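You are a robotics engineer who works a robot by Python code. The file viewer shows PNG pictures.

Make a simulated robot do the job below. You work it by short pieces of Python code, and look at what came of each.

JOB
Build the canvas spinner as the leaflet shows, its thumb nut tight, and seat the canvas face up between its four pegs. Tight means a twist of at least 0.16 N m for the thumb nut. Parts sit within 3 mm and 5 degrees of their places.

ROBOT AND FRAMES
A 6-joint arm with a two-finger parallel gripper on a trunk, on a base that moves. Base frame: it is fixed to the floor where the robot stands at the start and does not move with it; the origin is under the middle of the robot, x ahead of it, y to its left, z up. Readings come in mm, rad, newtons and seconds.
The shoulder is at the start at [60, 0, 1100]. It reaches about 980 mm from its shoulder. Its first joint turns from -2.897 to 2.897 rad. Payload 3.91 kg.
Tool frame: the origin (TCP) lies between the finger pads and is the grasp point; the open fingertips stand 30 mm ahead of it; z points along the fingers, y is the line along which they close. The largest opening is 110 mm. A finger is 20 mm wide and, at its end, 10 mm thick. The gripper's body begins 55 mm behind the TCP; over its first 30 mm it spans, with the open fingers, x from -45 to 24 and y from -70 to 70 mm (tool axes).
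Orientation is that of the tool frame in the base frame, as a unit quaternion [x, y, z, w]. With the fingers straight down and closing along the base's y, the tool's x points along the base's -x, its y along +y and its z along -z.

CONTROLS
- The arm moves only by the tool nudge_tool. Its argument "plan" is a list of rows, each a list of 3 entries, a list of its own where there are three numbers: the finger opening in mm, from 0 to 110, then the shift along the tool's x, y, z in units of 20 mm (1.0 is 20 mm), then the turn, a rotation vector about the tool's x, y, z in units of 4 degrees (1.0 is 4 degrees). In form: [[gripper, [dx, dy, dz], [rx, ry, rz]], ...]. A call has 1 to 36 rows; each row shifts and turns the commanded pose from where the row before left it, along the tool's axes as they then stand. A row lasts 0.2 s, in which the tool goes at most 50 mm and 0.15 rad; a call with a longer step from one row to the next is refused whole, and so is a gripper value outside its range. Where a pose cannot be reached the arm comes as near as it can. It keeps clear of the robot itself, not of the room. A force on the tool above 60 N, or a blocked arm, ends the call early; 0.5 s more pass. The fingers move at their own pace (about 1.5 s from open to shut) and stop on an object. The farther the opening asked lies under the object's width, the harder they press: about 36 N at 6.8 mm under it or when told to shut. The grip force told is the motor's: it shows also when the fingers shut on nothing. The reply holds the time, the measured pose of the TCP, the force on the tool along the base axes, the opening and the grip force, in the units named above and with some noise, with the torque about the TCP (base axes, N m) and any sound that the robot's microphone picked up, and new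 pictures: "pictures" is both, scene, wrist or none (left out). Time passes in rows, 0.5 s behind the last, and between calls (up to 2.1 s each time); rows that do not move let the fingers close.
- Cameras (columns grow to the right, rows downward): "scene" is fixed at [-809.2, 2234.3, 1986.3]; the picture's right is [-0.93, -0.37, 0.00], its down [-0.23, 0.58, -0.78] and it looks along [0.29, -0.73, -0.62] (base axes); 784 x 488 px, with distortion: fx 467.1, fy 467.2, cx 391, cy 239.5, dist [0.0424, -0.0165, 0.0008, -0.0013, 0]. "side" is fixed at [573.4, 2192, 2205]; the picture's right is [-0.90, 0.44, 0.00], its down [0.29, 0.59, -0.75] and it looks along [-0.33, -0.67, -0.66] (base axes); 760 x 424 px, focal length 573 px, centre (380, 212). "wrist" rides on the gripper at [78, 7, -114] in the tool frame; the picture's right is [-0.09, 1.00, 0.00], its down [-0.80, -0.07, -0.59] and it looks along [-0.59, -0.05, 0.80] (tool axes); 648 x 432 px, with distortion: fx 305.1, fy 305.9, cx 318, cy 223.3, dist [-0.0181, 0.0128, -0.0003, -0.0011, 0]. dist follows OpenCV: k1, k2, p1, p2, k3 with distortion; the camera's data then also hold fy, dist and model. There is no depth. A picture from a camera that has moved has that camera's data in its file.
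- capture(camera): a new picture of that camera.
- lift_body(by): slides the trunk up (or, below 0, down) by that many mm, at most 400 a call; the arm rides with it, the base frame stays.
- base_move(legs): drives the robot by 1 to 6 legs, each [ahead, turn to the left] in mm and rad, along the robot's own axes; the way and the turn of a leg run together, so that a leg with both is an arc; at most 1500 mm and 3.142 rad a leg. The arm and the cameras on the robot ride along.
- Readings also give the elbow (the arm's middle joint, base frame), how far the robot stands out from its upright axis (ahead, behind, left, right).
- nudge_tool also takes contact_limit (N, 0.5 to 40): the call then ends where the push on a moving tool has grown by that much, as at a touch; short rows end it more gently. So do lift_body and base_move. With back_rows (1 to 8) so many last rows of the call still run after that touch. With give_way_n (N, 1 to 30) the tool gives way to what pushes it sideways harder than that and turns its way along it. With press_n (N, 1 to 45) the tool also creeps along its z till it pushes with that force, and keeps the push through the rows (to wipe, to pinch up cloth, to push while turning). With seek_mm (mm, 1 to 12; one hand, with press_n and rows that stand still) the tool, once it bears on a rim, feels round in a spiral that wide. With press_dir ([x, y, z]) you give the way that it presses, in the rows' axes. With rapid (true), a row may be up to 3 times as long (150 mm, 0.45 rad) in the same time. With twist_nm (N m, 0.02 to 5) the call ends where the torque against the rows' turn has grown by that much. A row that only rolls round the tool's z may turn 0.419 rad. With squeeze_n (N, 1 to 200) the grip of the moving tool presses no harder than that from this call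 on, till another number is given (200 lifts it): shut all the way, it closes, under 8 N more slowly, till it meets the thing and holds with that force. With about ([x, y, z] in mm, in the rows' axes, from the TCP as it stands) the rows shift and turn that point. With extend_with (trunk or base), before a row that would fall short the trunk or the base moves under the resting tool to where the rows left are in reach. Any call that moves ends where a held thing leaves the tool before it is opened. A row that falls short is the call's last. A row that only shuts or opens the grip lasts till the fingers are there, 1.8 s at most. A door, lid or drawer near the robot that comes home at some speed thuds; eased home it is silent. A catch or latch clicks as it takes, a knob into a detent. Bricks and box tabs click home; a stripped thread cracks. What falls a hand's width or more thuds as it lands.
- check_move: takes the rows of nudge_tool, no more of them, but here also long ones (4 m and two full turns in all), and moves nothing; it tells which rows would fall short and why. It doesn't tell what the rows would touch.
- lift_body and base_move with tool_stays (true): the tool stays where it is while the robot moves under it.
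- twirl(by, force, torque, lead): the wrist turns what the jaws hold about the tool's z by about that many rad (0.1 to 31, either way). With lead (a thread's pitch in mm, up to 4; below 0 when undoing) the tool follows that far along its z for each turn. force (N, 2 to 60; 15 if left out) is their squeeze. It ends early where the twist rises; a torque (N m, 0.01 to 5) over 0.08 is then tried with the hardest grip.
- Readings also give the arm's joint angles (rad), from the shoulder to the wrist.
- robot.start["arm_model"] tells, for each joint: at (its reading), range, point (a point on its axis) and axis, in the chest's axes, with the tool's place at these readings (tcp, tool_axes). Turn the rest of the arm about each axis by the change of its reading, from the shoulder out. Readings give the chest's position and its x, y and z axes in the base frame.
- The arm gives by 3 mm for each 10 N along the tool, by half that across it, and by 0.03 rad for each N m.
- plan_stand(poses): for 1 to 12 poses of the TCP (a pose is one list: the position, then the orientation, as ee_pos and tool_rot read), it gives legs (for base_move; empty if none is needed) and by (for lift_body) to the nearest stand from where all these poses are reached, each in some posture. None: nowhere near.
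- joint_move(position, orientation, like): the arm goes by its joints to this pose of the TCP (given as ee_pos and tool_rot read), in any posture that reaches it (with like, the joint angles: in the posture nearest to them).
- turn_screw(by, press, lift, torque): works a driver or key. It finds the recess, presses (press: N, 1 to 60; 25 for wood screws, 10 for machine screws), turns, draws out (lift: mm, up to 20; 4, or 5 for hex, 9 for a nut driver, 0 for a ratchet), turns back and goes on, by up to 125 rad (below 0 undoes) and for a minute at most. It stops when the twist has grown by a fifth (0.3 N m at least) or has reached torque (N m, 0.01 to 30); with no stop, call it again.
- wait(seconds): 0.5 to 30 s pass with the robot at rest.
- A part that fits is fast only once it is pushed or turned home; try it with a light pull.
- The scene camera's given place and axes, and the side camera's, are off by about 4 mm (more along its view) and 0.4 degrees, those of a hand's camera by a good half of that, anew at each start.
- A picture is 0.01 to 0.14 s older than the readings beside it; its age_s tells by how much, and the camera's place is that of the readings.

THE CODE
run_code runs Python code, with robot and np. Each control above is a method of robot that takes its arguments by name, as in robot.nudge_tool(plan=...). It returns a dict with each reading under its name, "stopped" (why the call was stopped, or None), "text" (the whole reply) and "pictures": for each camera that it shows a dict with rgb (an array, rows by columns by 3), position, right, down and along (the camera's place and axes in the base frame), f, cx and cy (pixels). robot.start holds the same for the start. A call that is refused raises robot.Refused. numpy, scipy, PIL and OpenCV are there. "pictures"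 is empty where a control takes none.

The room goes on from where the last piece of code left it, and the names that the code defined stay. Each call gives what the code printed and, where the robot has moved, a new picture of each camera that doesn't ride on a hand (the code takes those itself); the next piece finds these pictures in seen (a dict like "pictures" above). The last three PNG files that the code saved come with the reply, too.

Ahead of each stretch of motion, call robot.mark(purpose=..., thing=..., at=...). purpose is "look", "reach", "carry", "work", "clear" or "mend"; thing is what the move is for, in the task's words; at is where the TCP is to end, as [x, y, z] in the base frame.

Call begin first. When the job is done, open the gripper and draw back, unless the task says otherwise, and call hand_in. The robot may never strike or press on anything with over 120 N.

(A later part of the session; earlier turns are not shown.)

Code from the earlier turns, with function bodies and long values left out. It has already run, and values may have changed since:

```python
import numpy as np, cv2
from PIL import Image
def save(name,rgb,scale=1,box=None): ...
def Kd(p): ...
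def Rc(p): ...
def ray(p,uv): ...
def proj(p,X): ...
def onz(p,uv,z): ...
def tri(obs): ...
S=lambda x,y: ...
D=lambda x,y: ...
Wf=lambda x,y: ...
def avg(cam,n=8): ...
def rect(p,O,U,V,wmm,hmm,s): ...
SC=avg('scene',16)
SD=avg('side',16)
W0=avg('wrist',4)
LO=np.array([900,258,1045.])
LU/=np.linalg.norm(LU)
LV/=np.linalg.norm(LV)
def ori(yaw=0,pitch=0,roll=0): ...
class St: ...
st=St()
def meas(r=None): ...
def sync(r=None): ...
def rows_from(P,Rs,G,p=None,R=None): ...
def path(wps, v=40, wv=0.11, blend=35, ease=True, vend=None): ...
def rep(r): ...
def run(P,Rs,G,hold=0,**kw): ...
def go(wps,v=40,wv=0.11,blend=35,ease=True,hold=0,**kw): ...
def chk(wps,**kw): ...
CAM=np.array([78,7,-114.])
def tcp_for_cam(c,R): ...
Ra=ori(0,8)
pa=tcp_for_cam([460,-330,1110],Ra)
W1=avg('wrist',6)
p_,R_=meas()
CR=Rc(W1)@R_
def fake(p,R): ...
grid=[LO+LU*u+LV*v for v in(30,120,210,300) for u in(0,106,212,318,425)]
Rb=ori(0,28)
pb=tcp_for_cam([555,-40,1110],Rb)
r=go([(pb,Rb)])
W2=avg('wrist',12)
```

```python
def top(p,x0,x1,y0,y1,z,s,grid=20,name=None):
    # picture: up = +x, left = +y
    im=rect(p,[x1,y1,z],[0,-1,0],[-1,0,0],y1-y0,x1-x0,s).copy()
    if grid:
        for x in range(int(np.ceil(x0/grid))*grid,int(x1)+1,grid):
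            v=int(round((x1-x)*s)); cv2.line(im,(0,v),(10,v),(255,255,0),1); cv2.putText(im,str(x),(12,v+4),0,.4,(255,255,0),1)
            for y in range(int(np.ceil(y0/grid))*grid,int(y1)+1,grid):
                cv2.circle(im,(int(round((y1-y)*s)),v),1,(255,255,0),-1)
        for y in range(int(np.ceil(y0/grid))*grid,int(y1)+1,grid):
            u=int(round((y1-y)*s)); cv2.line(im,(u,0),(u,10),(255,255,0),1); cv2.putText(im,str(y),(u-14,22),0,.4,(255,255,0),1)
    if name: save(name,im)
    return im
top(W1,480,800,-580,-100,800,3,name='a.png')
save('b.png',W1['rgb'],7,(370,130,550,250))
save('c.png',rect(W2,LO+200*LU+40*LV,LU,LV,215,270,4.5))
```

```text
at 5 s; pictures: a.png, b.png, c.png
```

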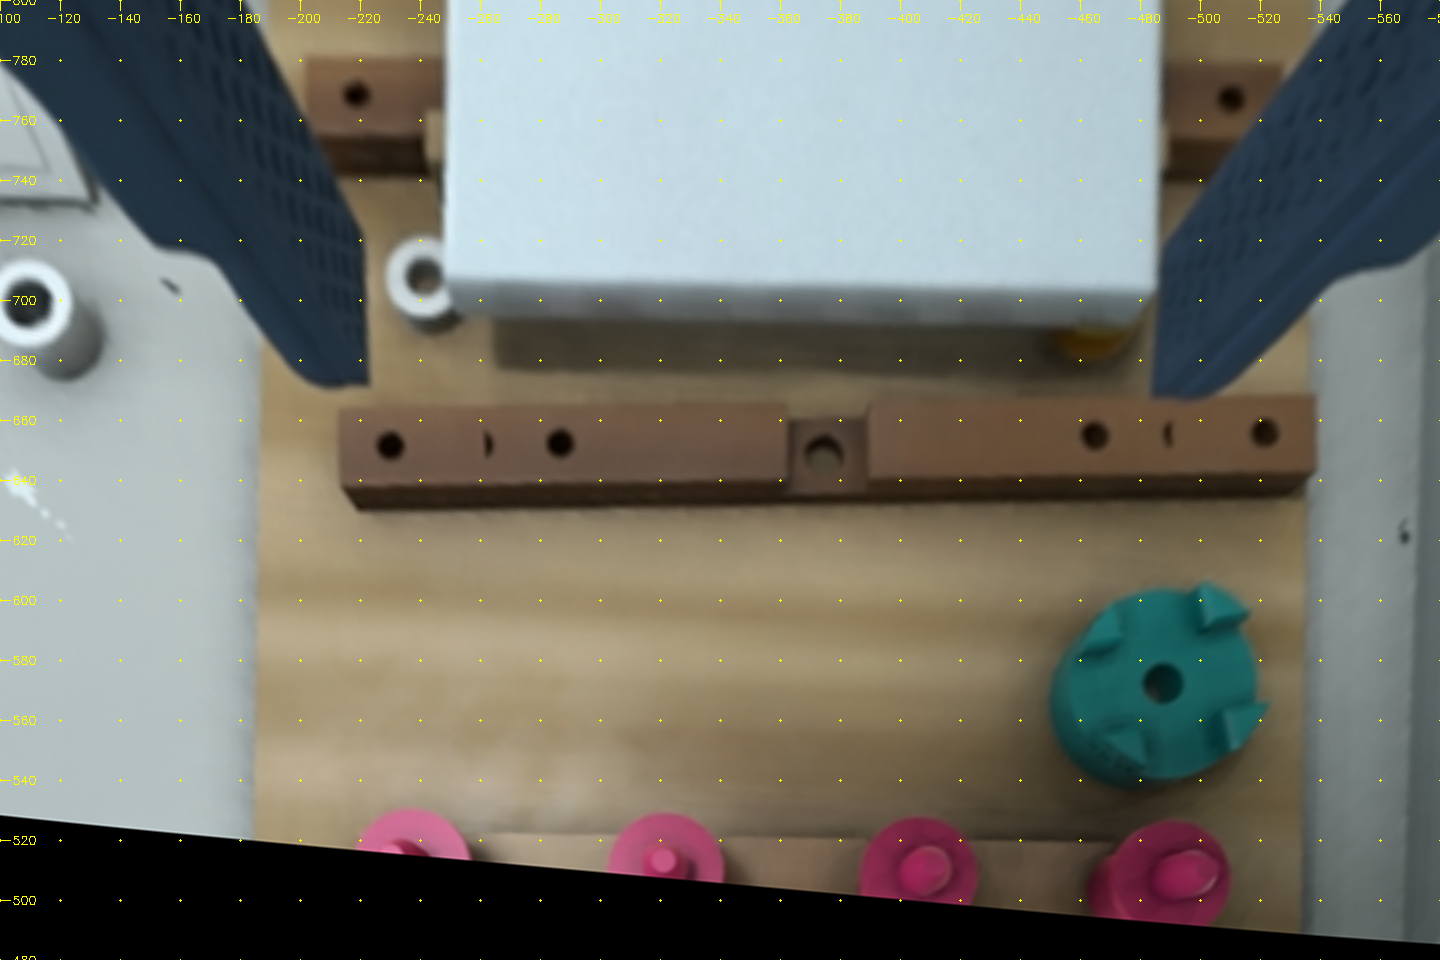

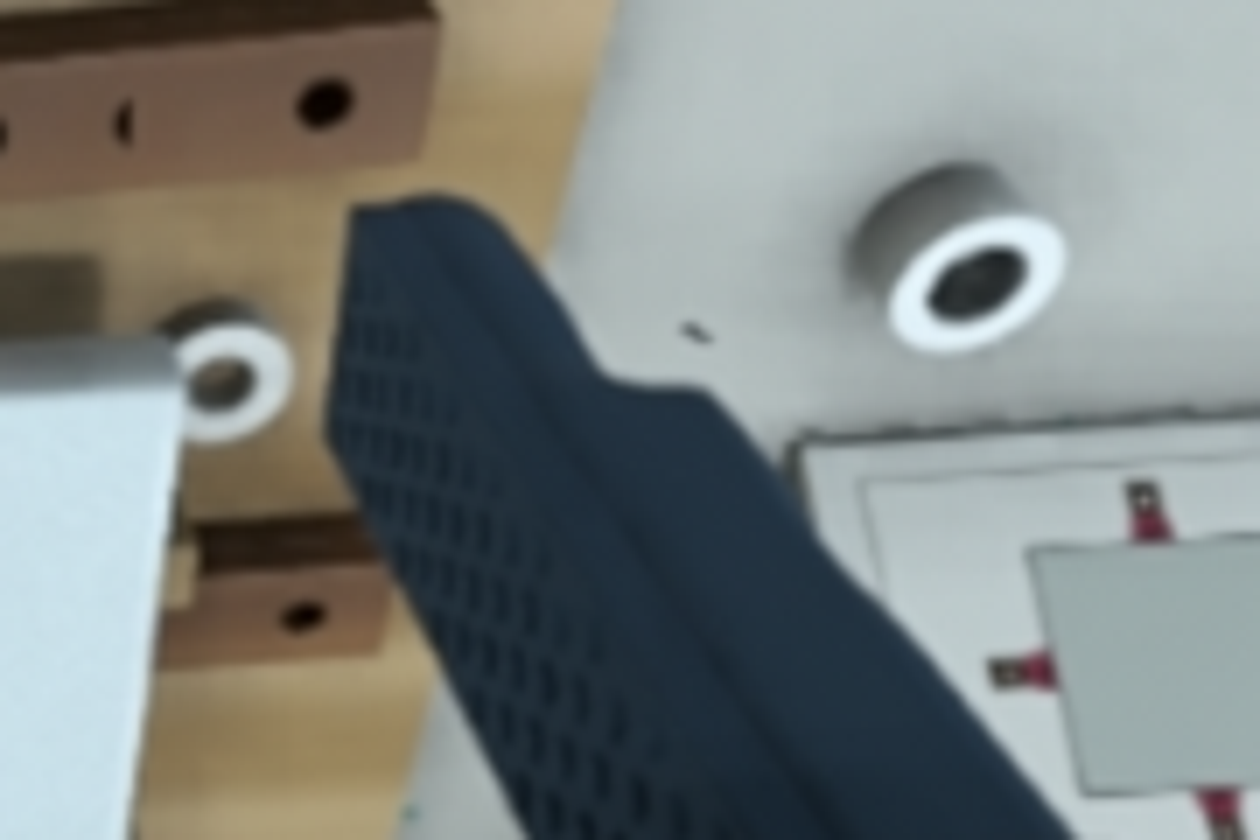

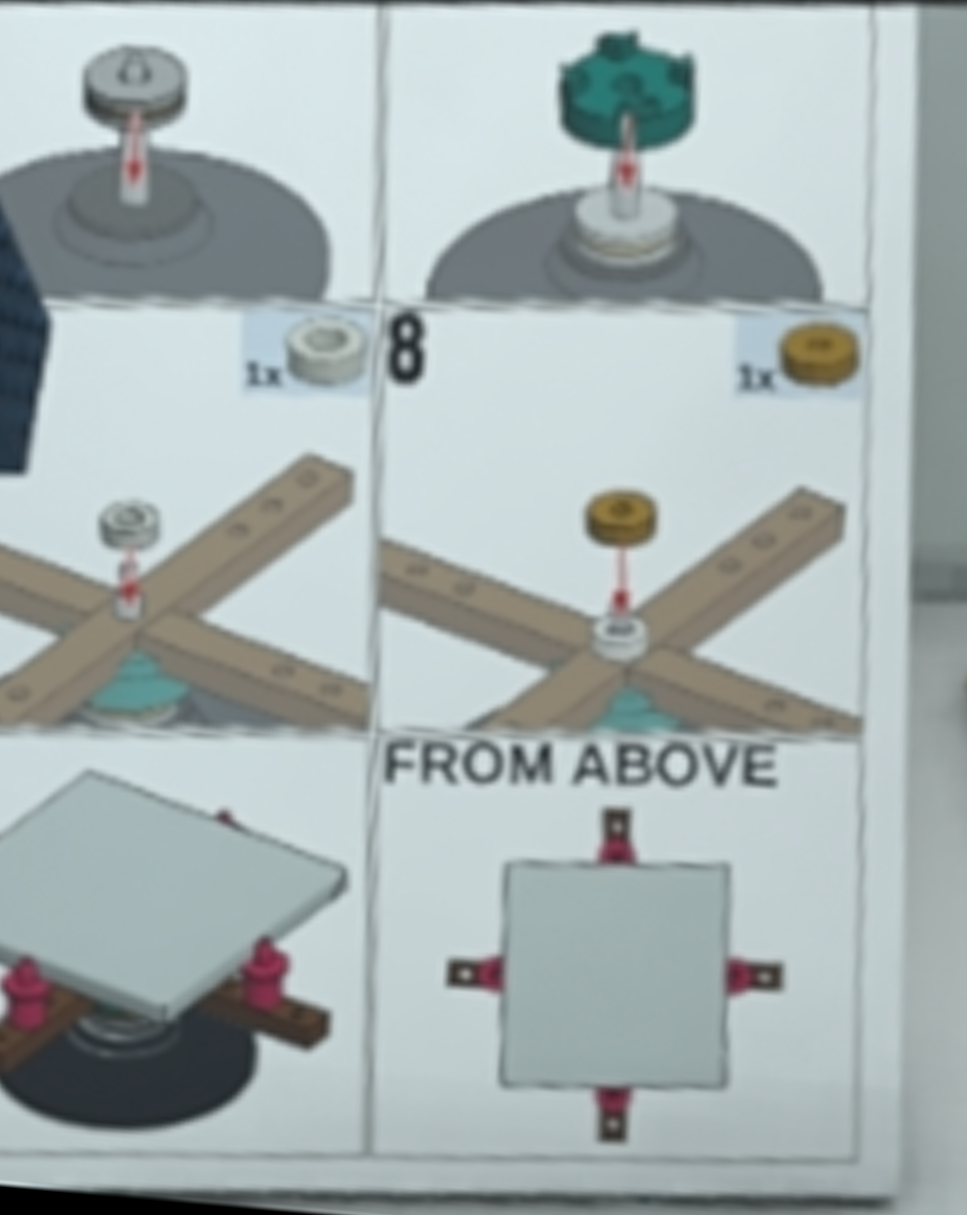

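```python
def crop(p,box,s,name,step=10):
    im=np.array(Image.fromarray(p['rgb']).crop(box).resize(((box[2]-box[0])*s,(box[3]-box[1])*s),Image.BICUBIC))
    for u in range(int(np.ceil(box[0]/step))*step,box[2],step):
        x=int((u-box[0]+.5)*s); cv2.line(im,(x,0),(x,8),(255,255,0),1); cv2.putText(im,str(u),(x-12,20),0,.38,(255,255,0),1)
        for v in range(int(np.ceil(box[1]/step))*step,box[3],step):
            cv2.circle(im,(x,int((v-box[1]+.5)*s)),1,(255,255,0),-1)
    for v in range(int(np.ceil(box[1]/step))*step,box[3],step):
        y=int((v-box[1]+.5)*s); cv2.line(im,(0,y),(8,y),(255,255,0),1); cv2.putText(im,str(v),(10,y+4),0,.38,(255,255,0),1)
    if name: save(name,im)
    return im
def gam(p,g=0.6):
    q=dict(p); q['rgb']=(255*(p['rgb']/255.)**g).astype(np.uint8); return q
crop(gam(W2),(0,0,240,180),6,'a.png')
crop(gam(W1),(190,150,440,280),6,'b.png')
print('bar2 hole',tri([(W1,Wf(826,436)),(W2,Wf(263,107))]))
print('leaflet corner',tri([(W1,Wf(969,386)),(W2,Wf(447,31))]))
```

```text
bar2 hole (array([ 741.83 , -228.278,  826.053]), [array([ 0.1, -0.6]), array([0.1, 0.8])])
leaflet corner (array([ 728.077, -132.855,  804.476]), [array([ 0.1, -0.3]), array([-0. ,  0.5])])
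at 5 s; pictures: a.png, b.png
```

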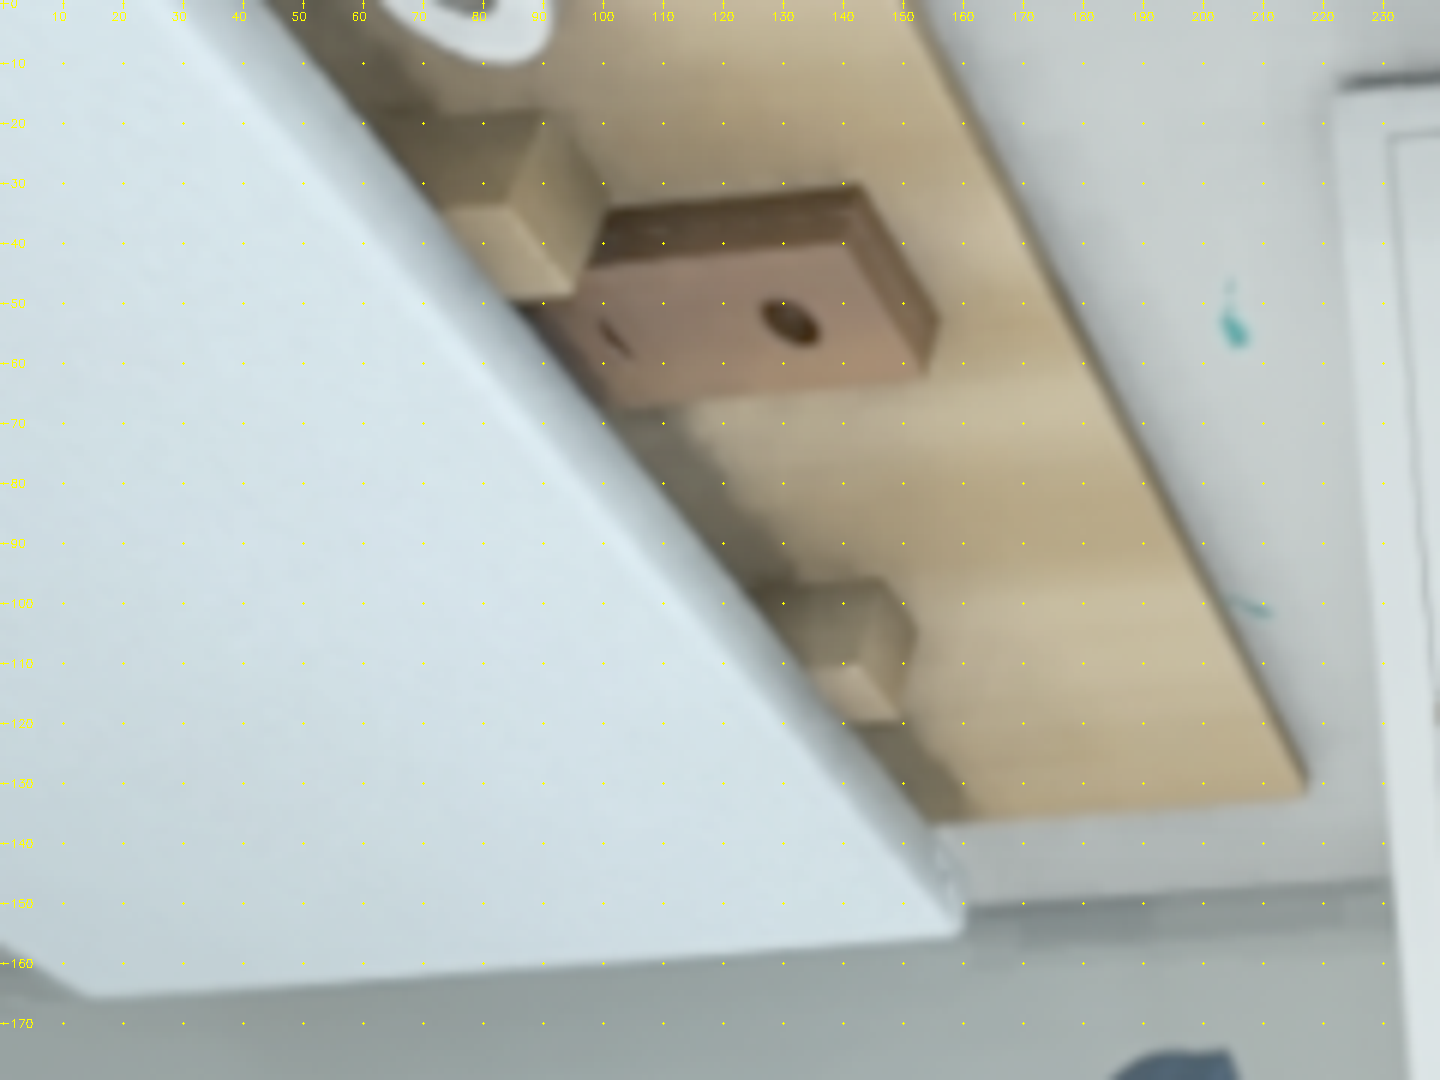

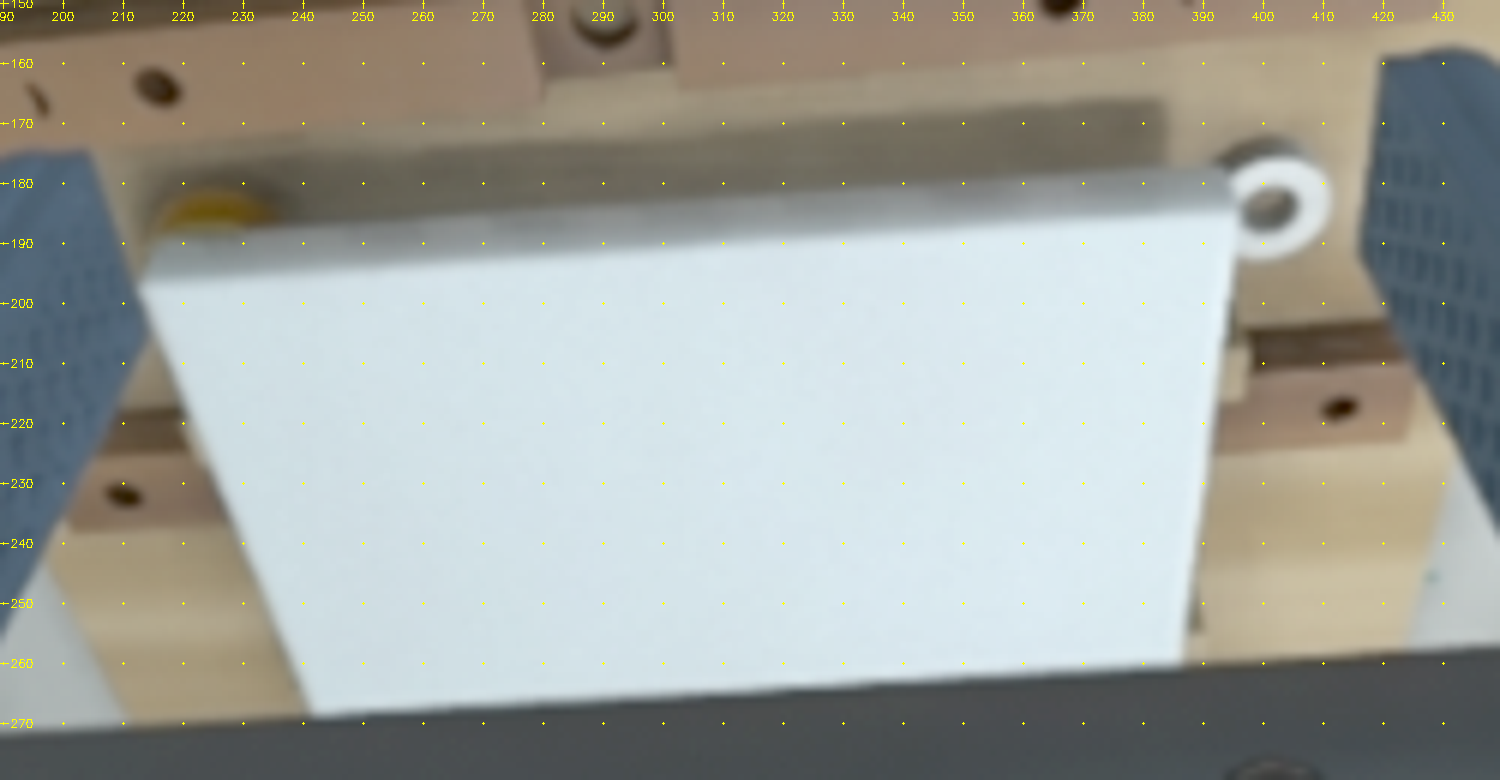

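```python
print('bar2 hole',tri([(W1,(413,217.5)),(W2,(131.3,53.3))]))
print('bar2 corner far top',tri([(W1,(424,222.5)),(W2,(153.5,62))]))
print('post1 top near',tri([(W1,(397.7,207)),(W2,(84,33.5))]))
print('post1 top far',tri([(W1,(397,216)),(W2,(95,49))]))
print('spot',tri([(W1,(428,245.7)),(W2,(205,54.5))]))
for z in (850,855,860,865,870):
    print(z,[np.round(onz(W1,u,z)[:2],1) for u in[(212.5,197),(395.8,184.3),(386.5,260),(241,268.5)]],[np.round(onz(W2,u,z)[:2],1) for u in[(159.7,155),(14,165.7),(27,0)]])
for z in(806,810):
    print(z,'post1 foot',onz(W2,(90,18),z),onz(W2,(100.5,33.5),z),'post2',onz(W2,(145.5,96),z),onz(W2,(152.5,105),z),'board corner',onz(W2,(217,132),z),'bar foot',onz(W2,(143,30),z),onz(W2,(156,53),z))
for z in(835,840,845): print(z,onz(W2,(84,33.5),z),onz(W2,(95,49),z),onz(W2,(142.5,110.5),z),onz(W2,(149,119),z))
crop(gam(W0),(220,160,460,290),6,'a.png')
crop(gam(W1),(90,0,230,140),8,'b.png')
crop(gam(W1),(290,0,470,60),8,'c.png')
```

```text
bar2 hole (array([ 741.583, -228.056,  826.161]), [array([ 0.1, -0.4]), array([0. , 0.6])])
bar2 corner far top (array([ 752.881, -212.209,  825.776]), [array([ 0.1, -0.3]), array([0. , 0.4])])
post1 top near (array([ 714.221, -251.863,  834.192]), [array([ 0. , -0.2]), array([0.1, 0.4])])
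post1 top far (array([ 727.738, -251.777,  835.716]), [array([ 0. , -0.2]), array([0. , 0.4])])
spot (array([ 794.999, -184.536,  800.621]), [array([  6.2, -16.4]), array([-4.2, 23.5])])
850 [array([ 664.3, -460.3]), array([ 667.2, -261.5]), array([ 795.9, -262.6]), array([ 792.6, -463.3])] [array([ 864.3, -264. ]), array([ 860.7, -463.5]), array([ 677.8, -261.9])]
855 [array([ 660.4, -457.8]), array([ 663.3, -262.8]), array([ 789.5, -263.9]), array([ 786.2, -460.8])] [array([ 858.5, -259.8]), array([ 855. , -455.5]), array([ 675.5, -257.7])]
860 [array([ 656.5, -455.3]), array([ 659.3, -264.1]), array([ 783.1, -265.3]), array([ 779.9, -458.2])] [array([ 852.6, -255.5]), array([ 849.2, -447.4]), array([ 673.2, -253.5])]
865 [array([ 652.6, -452.8]), array([ 655.3, -265.5]), array([ 776.6, -266.6]), array([ 773.5, -455.7])] [array([ 846.8, -251.3]), array([ 843.4, -439.4]), array([ 671. , -249.3])]
870 [array([ 648.7, -450.3]), array([ 651.4, -266.8]), array([ 770.2, -267.9]), array([ 767.1, -453.1])] [array([ 840.9, -247. ]), array([ 837.6, -431.4]), array([ 668.7, -245.1])]
806 post1 foot [ 716.761 -256.489  806.   ] [ 731.27  -257.317  806.   ] post2 [ 807.666 -258.194  806.   ] [ 821.796 -257.695  806.   ] board corner [ 878.34  -196.606  806.   ] bar foot [ 732.169 -214.632  806.   ] [ 756.303 -215.41   806.   ]
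810 post1 foot [ 714.684 -253.682  810.   ] [ 729.003 -254.499  810.   ] post2 [ 804.403 -255.365  810.   ] [ 818.349 -254.872  810.   ] board corner [ 874.154 -194.58   810.   ] bar foot [ 729.891 -212.371  810.   ] [ 753.71  -213.139  810.   ]
835 [ 713.442 -251.039  835.   ] [ 727.826 -252.091  835.   ] [ 803.102 -252.92   835.   ] [ 816.47  -253.114  835.   ]
840 [ 710.634 -247.262  840.   ] [ 724.759 -248.294  840.   ] [ 798.678 -249.108  840.   ] [ 811.805 -249.3    840.   ]
845 [ 707.826 -243.484  845.   ] [ 721.692 -244.498  845.   ] [ 794.255 -245.297  845.   ] [ 807.141 -245.485  845.   ]
at 5 s; pictures: a.png, b.png, c.png
```

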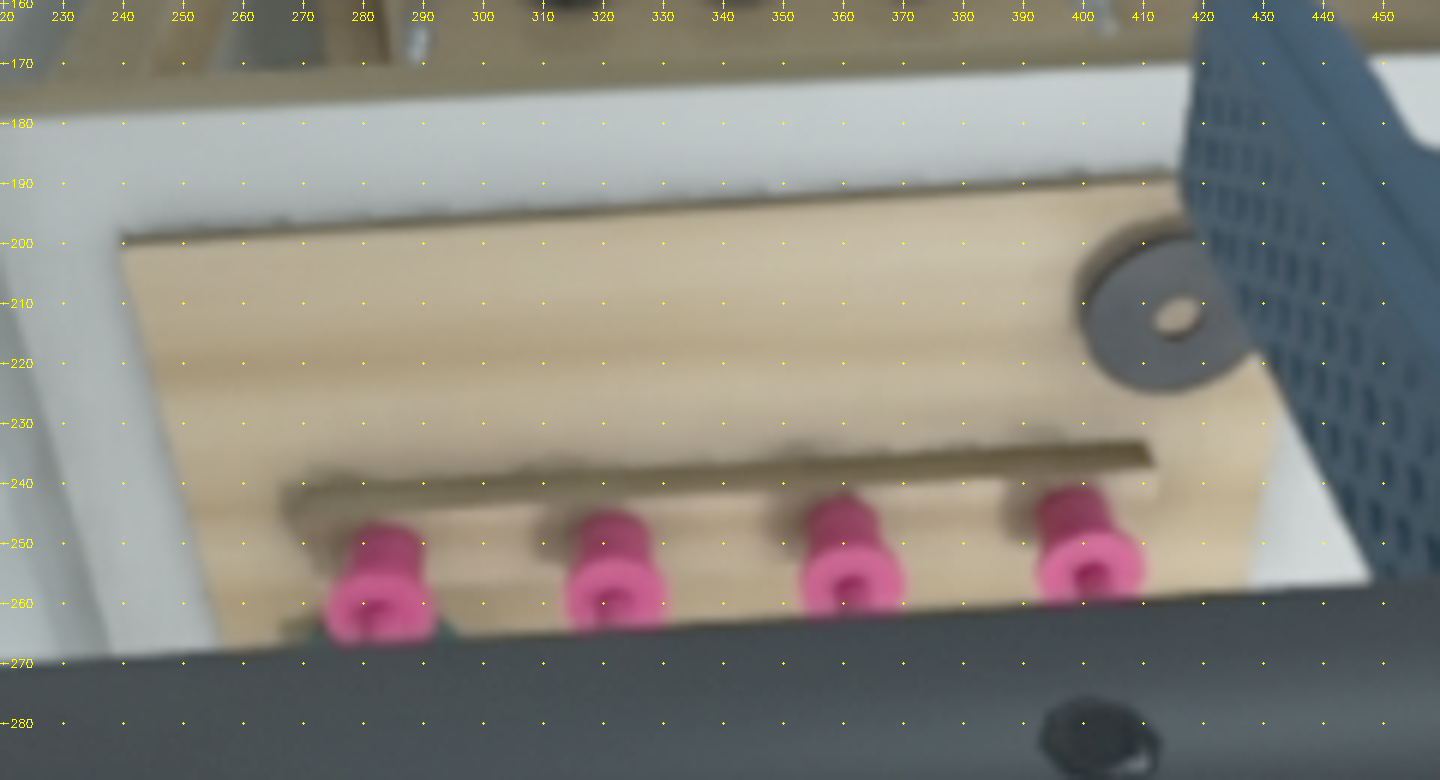

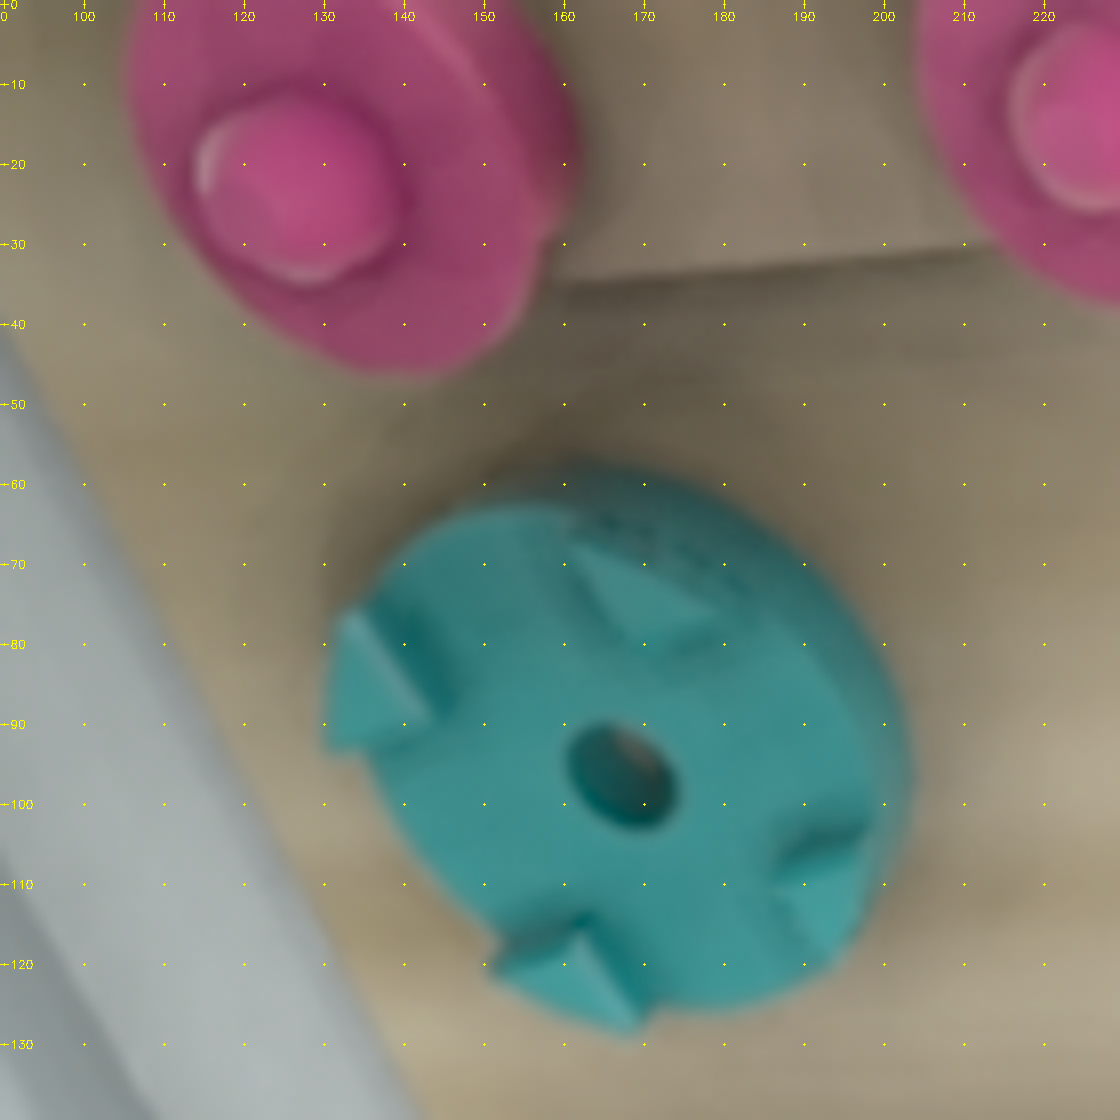

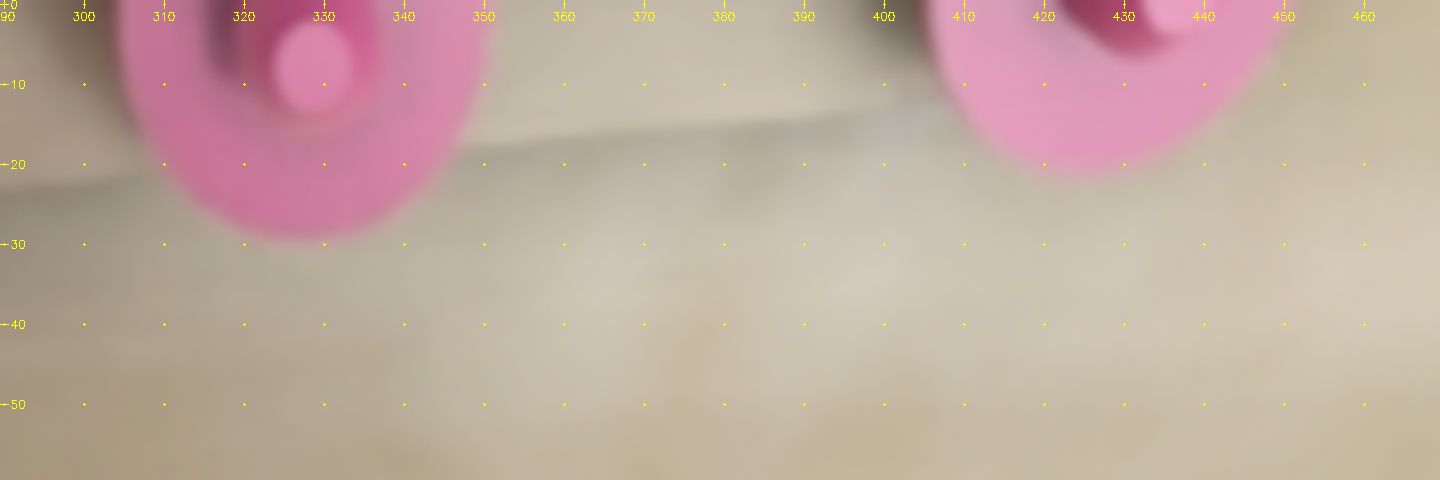

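```python
TC=fake(np.zeros(3),np.eye(3)); TC['rgb']=gam(W2,.55)['rgb']
im=rect(TC,[10,-90,-70],[0,1,0],[0,0,1],180,110,8).copy()
for y in range(-90,91,10):
    for z in range(-70,41,10): cv2.circle(im,((y+90)*8,(z+70)*8),2,(255,255,0),-1)
    cv2.putText(im,str(y),((y+90)*8-10,15),0,.45,(255,255,0),1)
for z in range(-70,41,10): cv2.putText(im,str(z),(720,(z+70)*8),0,.45,(255,255,0),1)
save('a.png',im)
top(gam(W1),600,780,-330,-180,826,7,grid=10,name='b.png')
top(gam(W0),340,640,-600,260,804,1.6,grid=40,name='c.png')
print('platform',tri([(SC,S(985,465)),(SD,(229.5,93))]))
```

```text
platform (array([197.794,  55.382, 945.336]), [array([  2.8, -13.3]), array([ 3.9, 17.1])])
at 5 s; pictures: a.png, b.png, c.png
```

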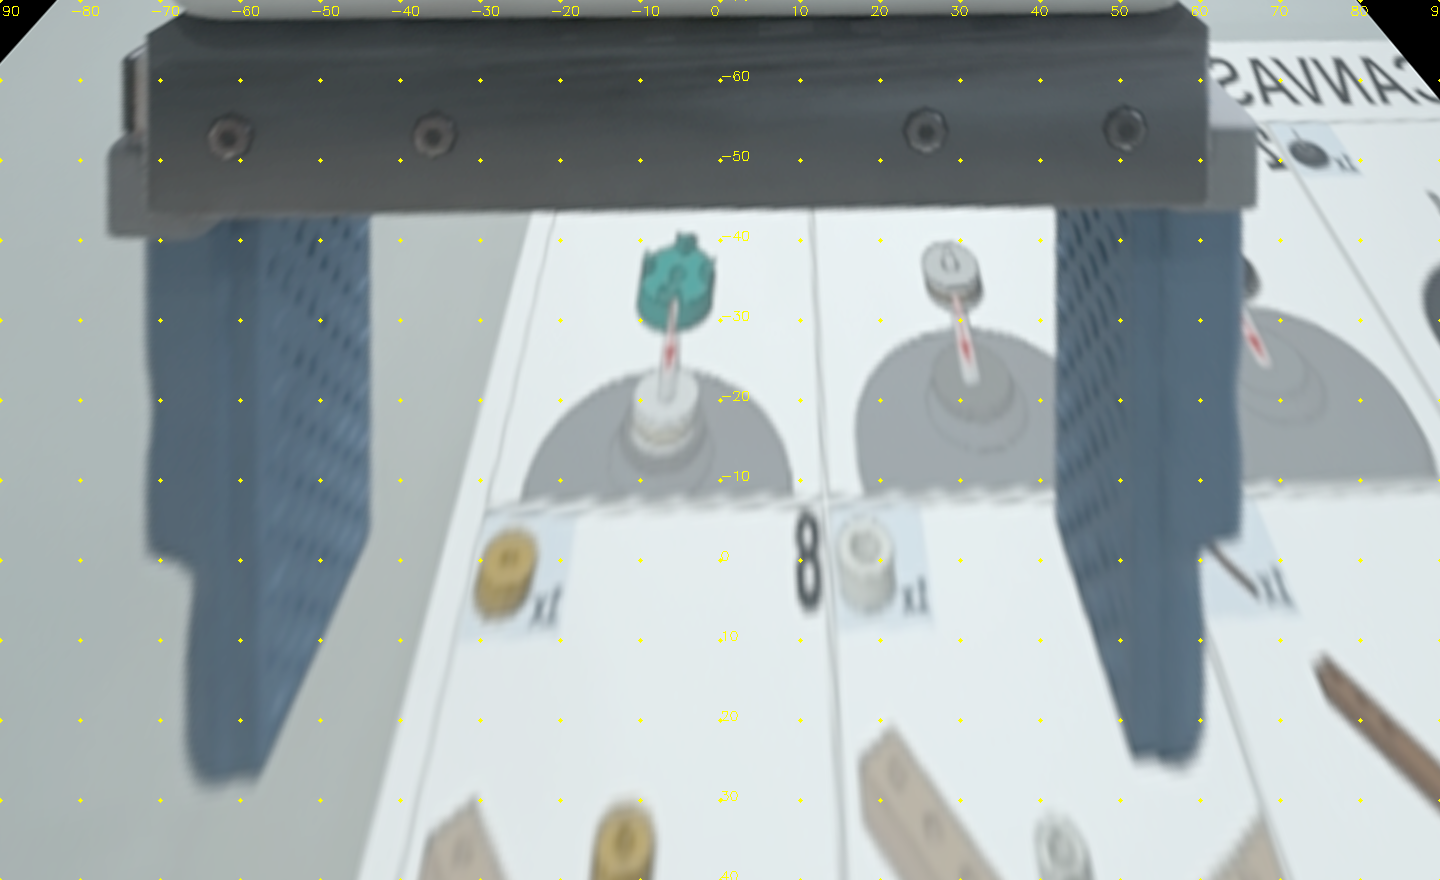

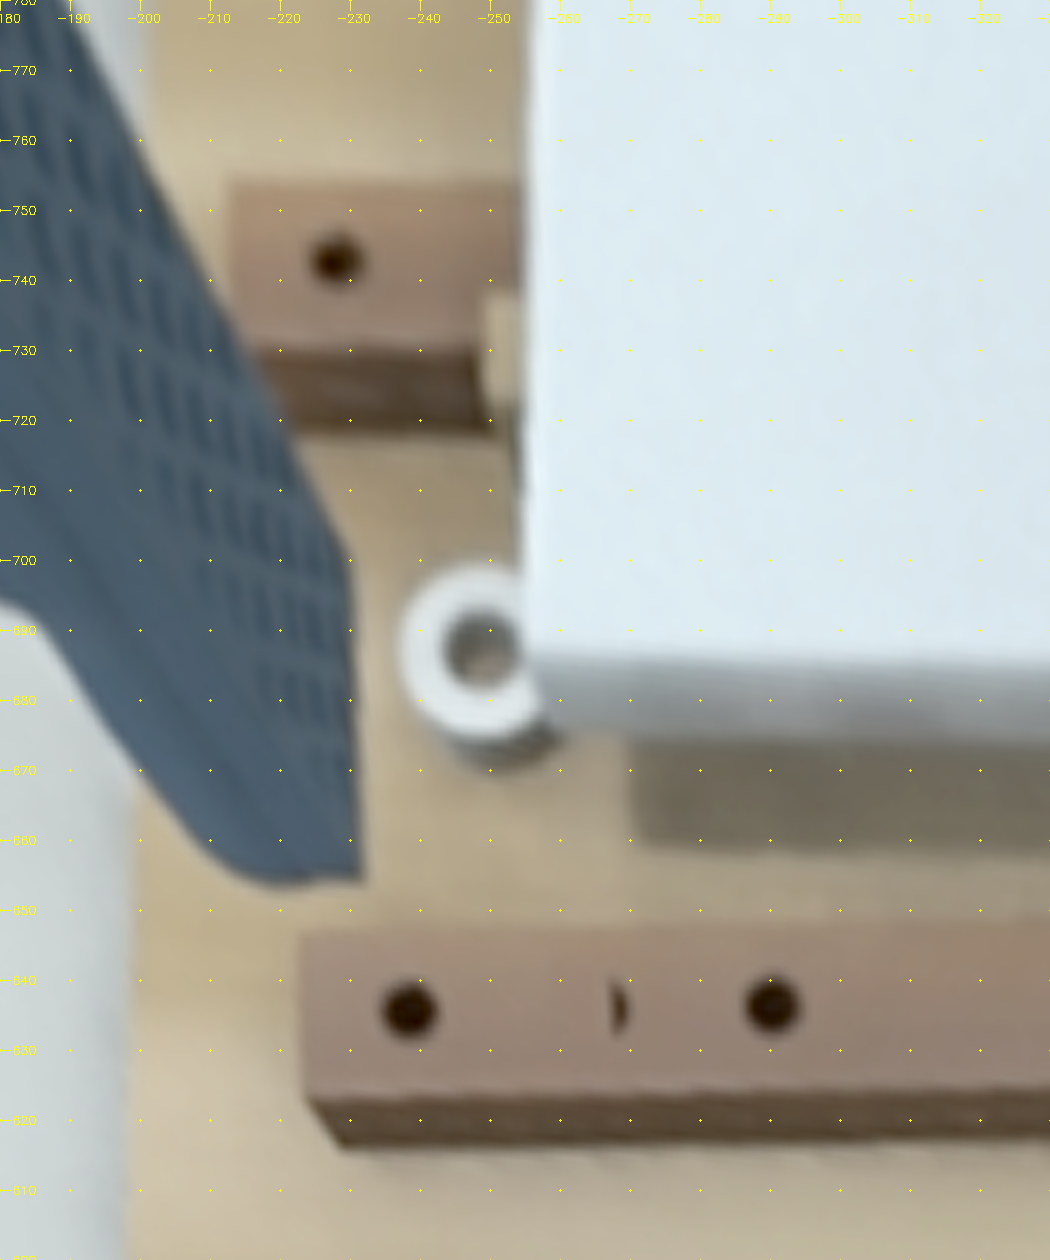

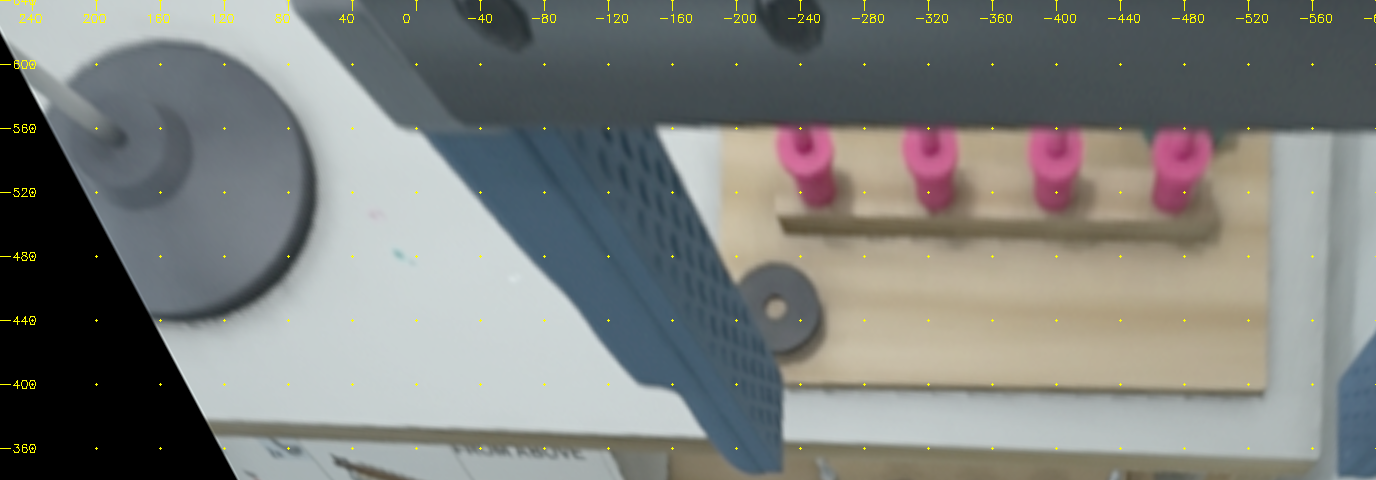

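```python
wp=onz(W0,(415.7,212.3),816); print(wp)
robot.mark(purpose='reach',thing='black washer',at=[wp[0],wp[1],841])
sync()
r=go([([wp[0],wp[1],935],ori(0,0),76)])
def shot(n=6):
    p=avg('wrist',n); p['tp'],p['tR']=meas(); p['w']=st.last['width']; return p
W3=shot(); save('w.png',W3['rgb'],2)
```

```text
[ 438.963 -228.65   816.   ]
t 8.2 stop None pos [ 436.  -228.8  935.1] err [-3.  -0.2  0.1] rot err deg [0.23 0.   0.11] F [-0.6, 0.0, -0.4] T [0.0, 0.0, -0.01] w 79.9 gf 0.1
   {"joints allow a turn about the tool's z of": [3.491, -2.443]}
at 8 s; pictures: scene, side, w.png
```

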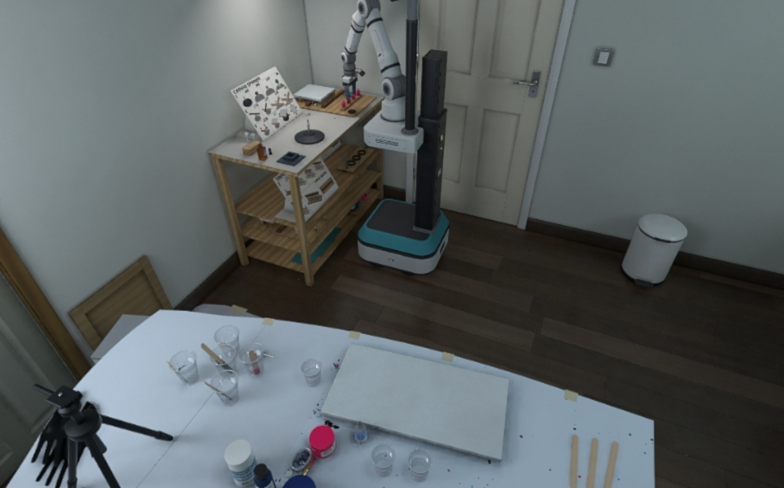

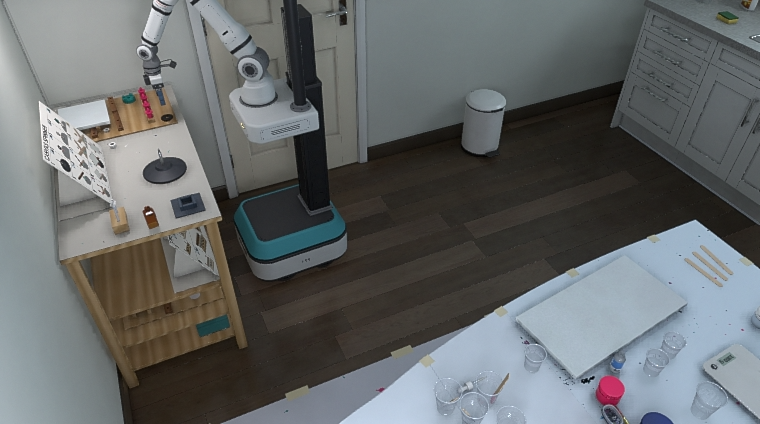

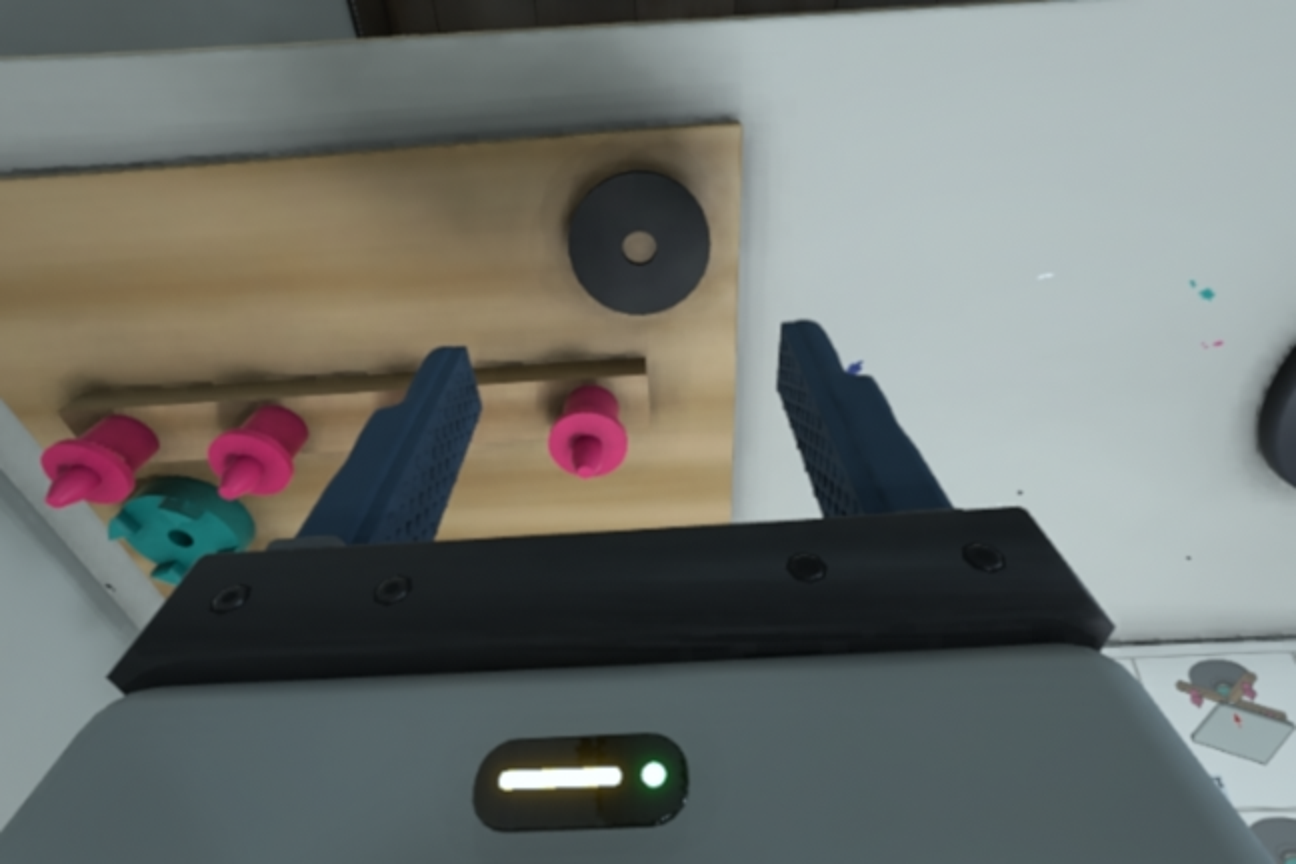

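```python
ps=[robot.capture(camera='wrist')['pictures']['wrist'] for i in range(10)]
print(np.array([p['position'] for p in ps]).std(0),np.array([p['along'] for p in ps]).std(0),np.array([p['position'] for p in ps]).mean(0),W3['position'])
print(Rc(W3)@W3['tR'], W3['tR'].T@(W3['position']-W3['tp']))
crop(gam(W3),(180,150,500,290),5,'a.png')
crop(gam(W3),(0,170,180,320),8,'b.png')
crop(gam(W3),(490,120,648,432),4,'c.png')
```

```text
[0. 0. 0.] [0. 0. 0.] [ 359.6 -223.8 1050.8] [ 359.6 -223.8 1050.8]
[[-0.088  0.996  0.   ]
 [-0.801 -0.07  -0.594]
 [-0.592 -0.053  0.804]] [  76.389    5.616 -115.679]
at 8 s; pictures: a.png, b.png, c.png
```

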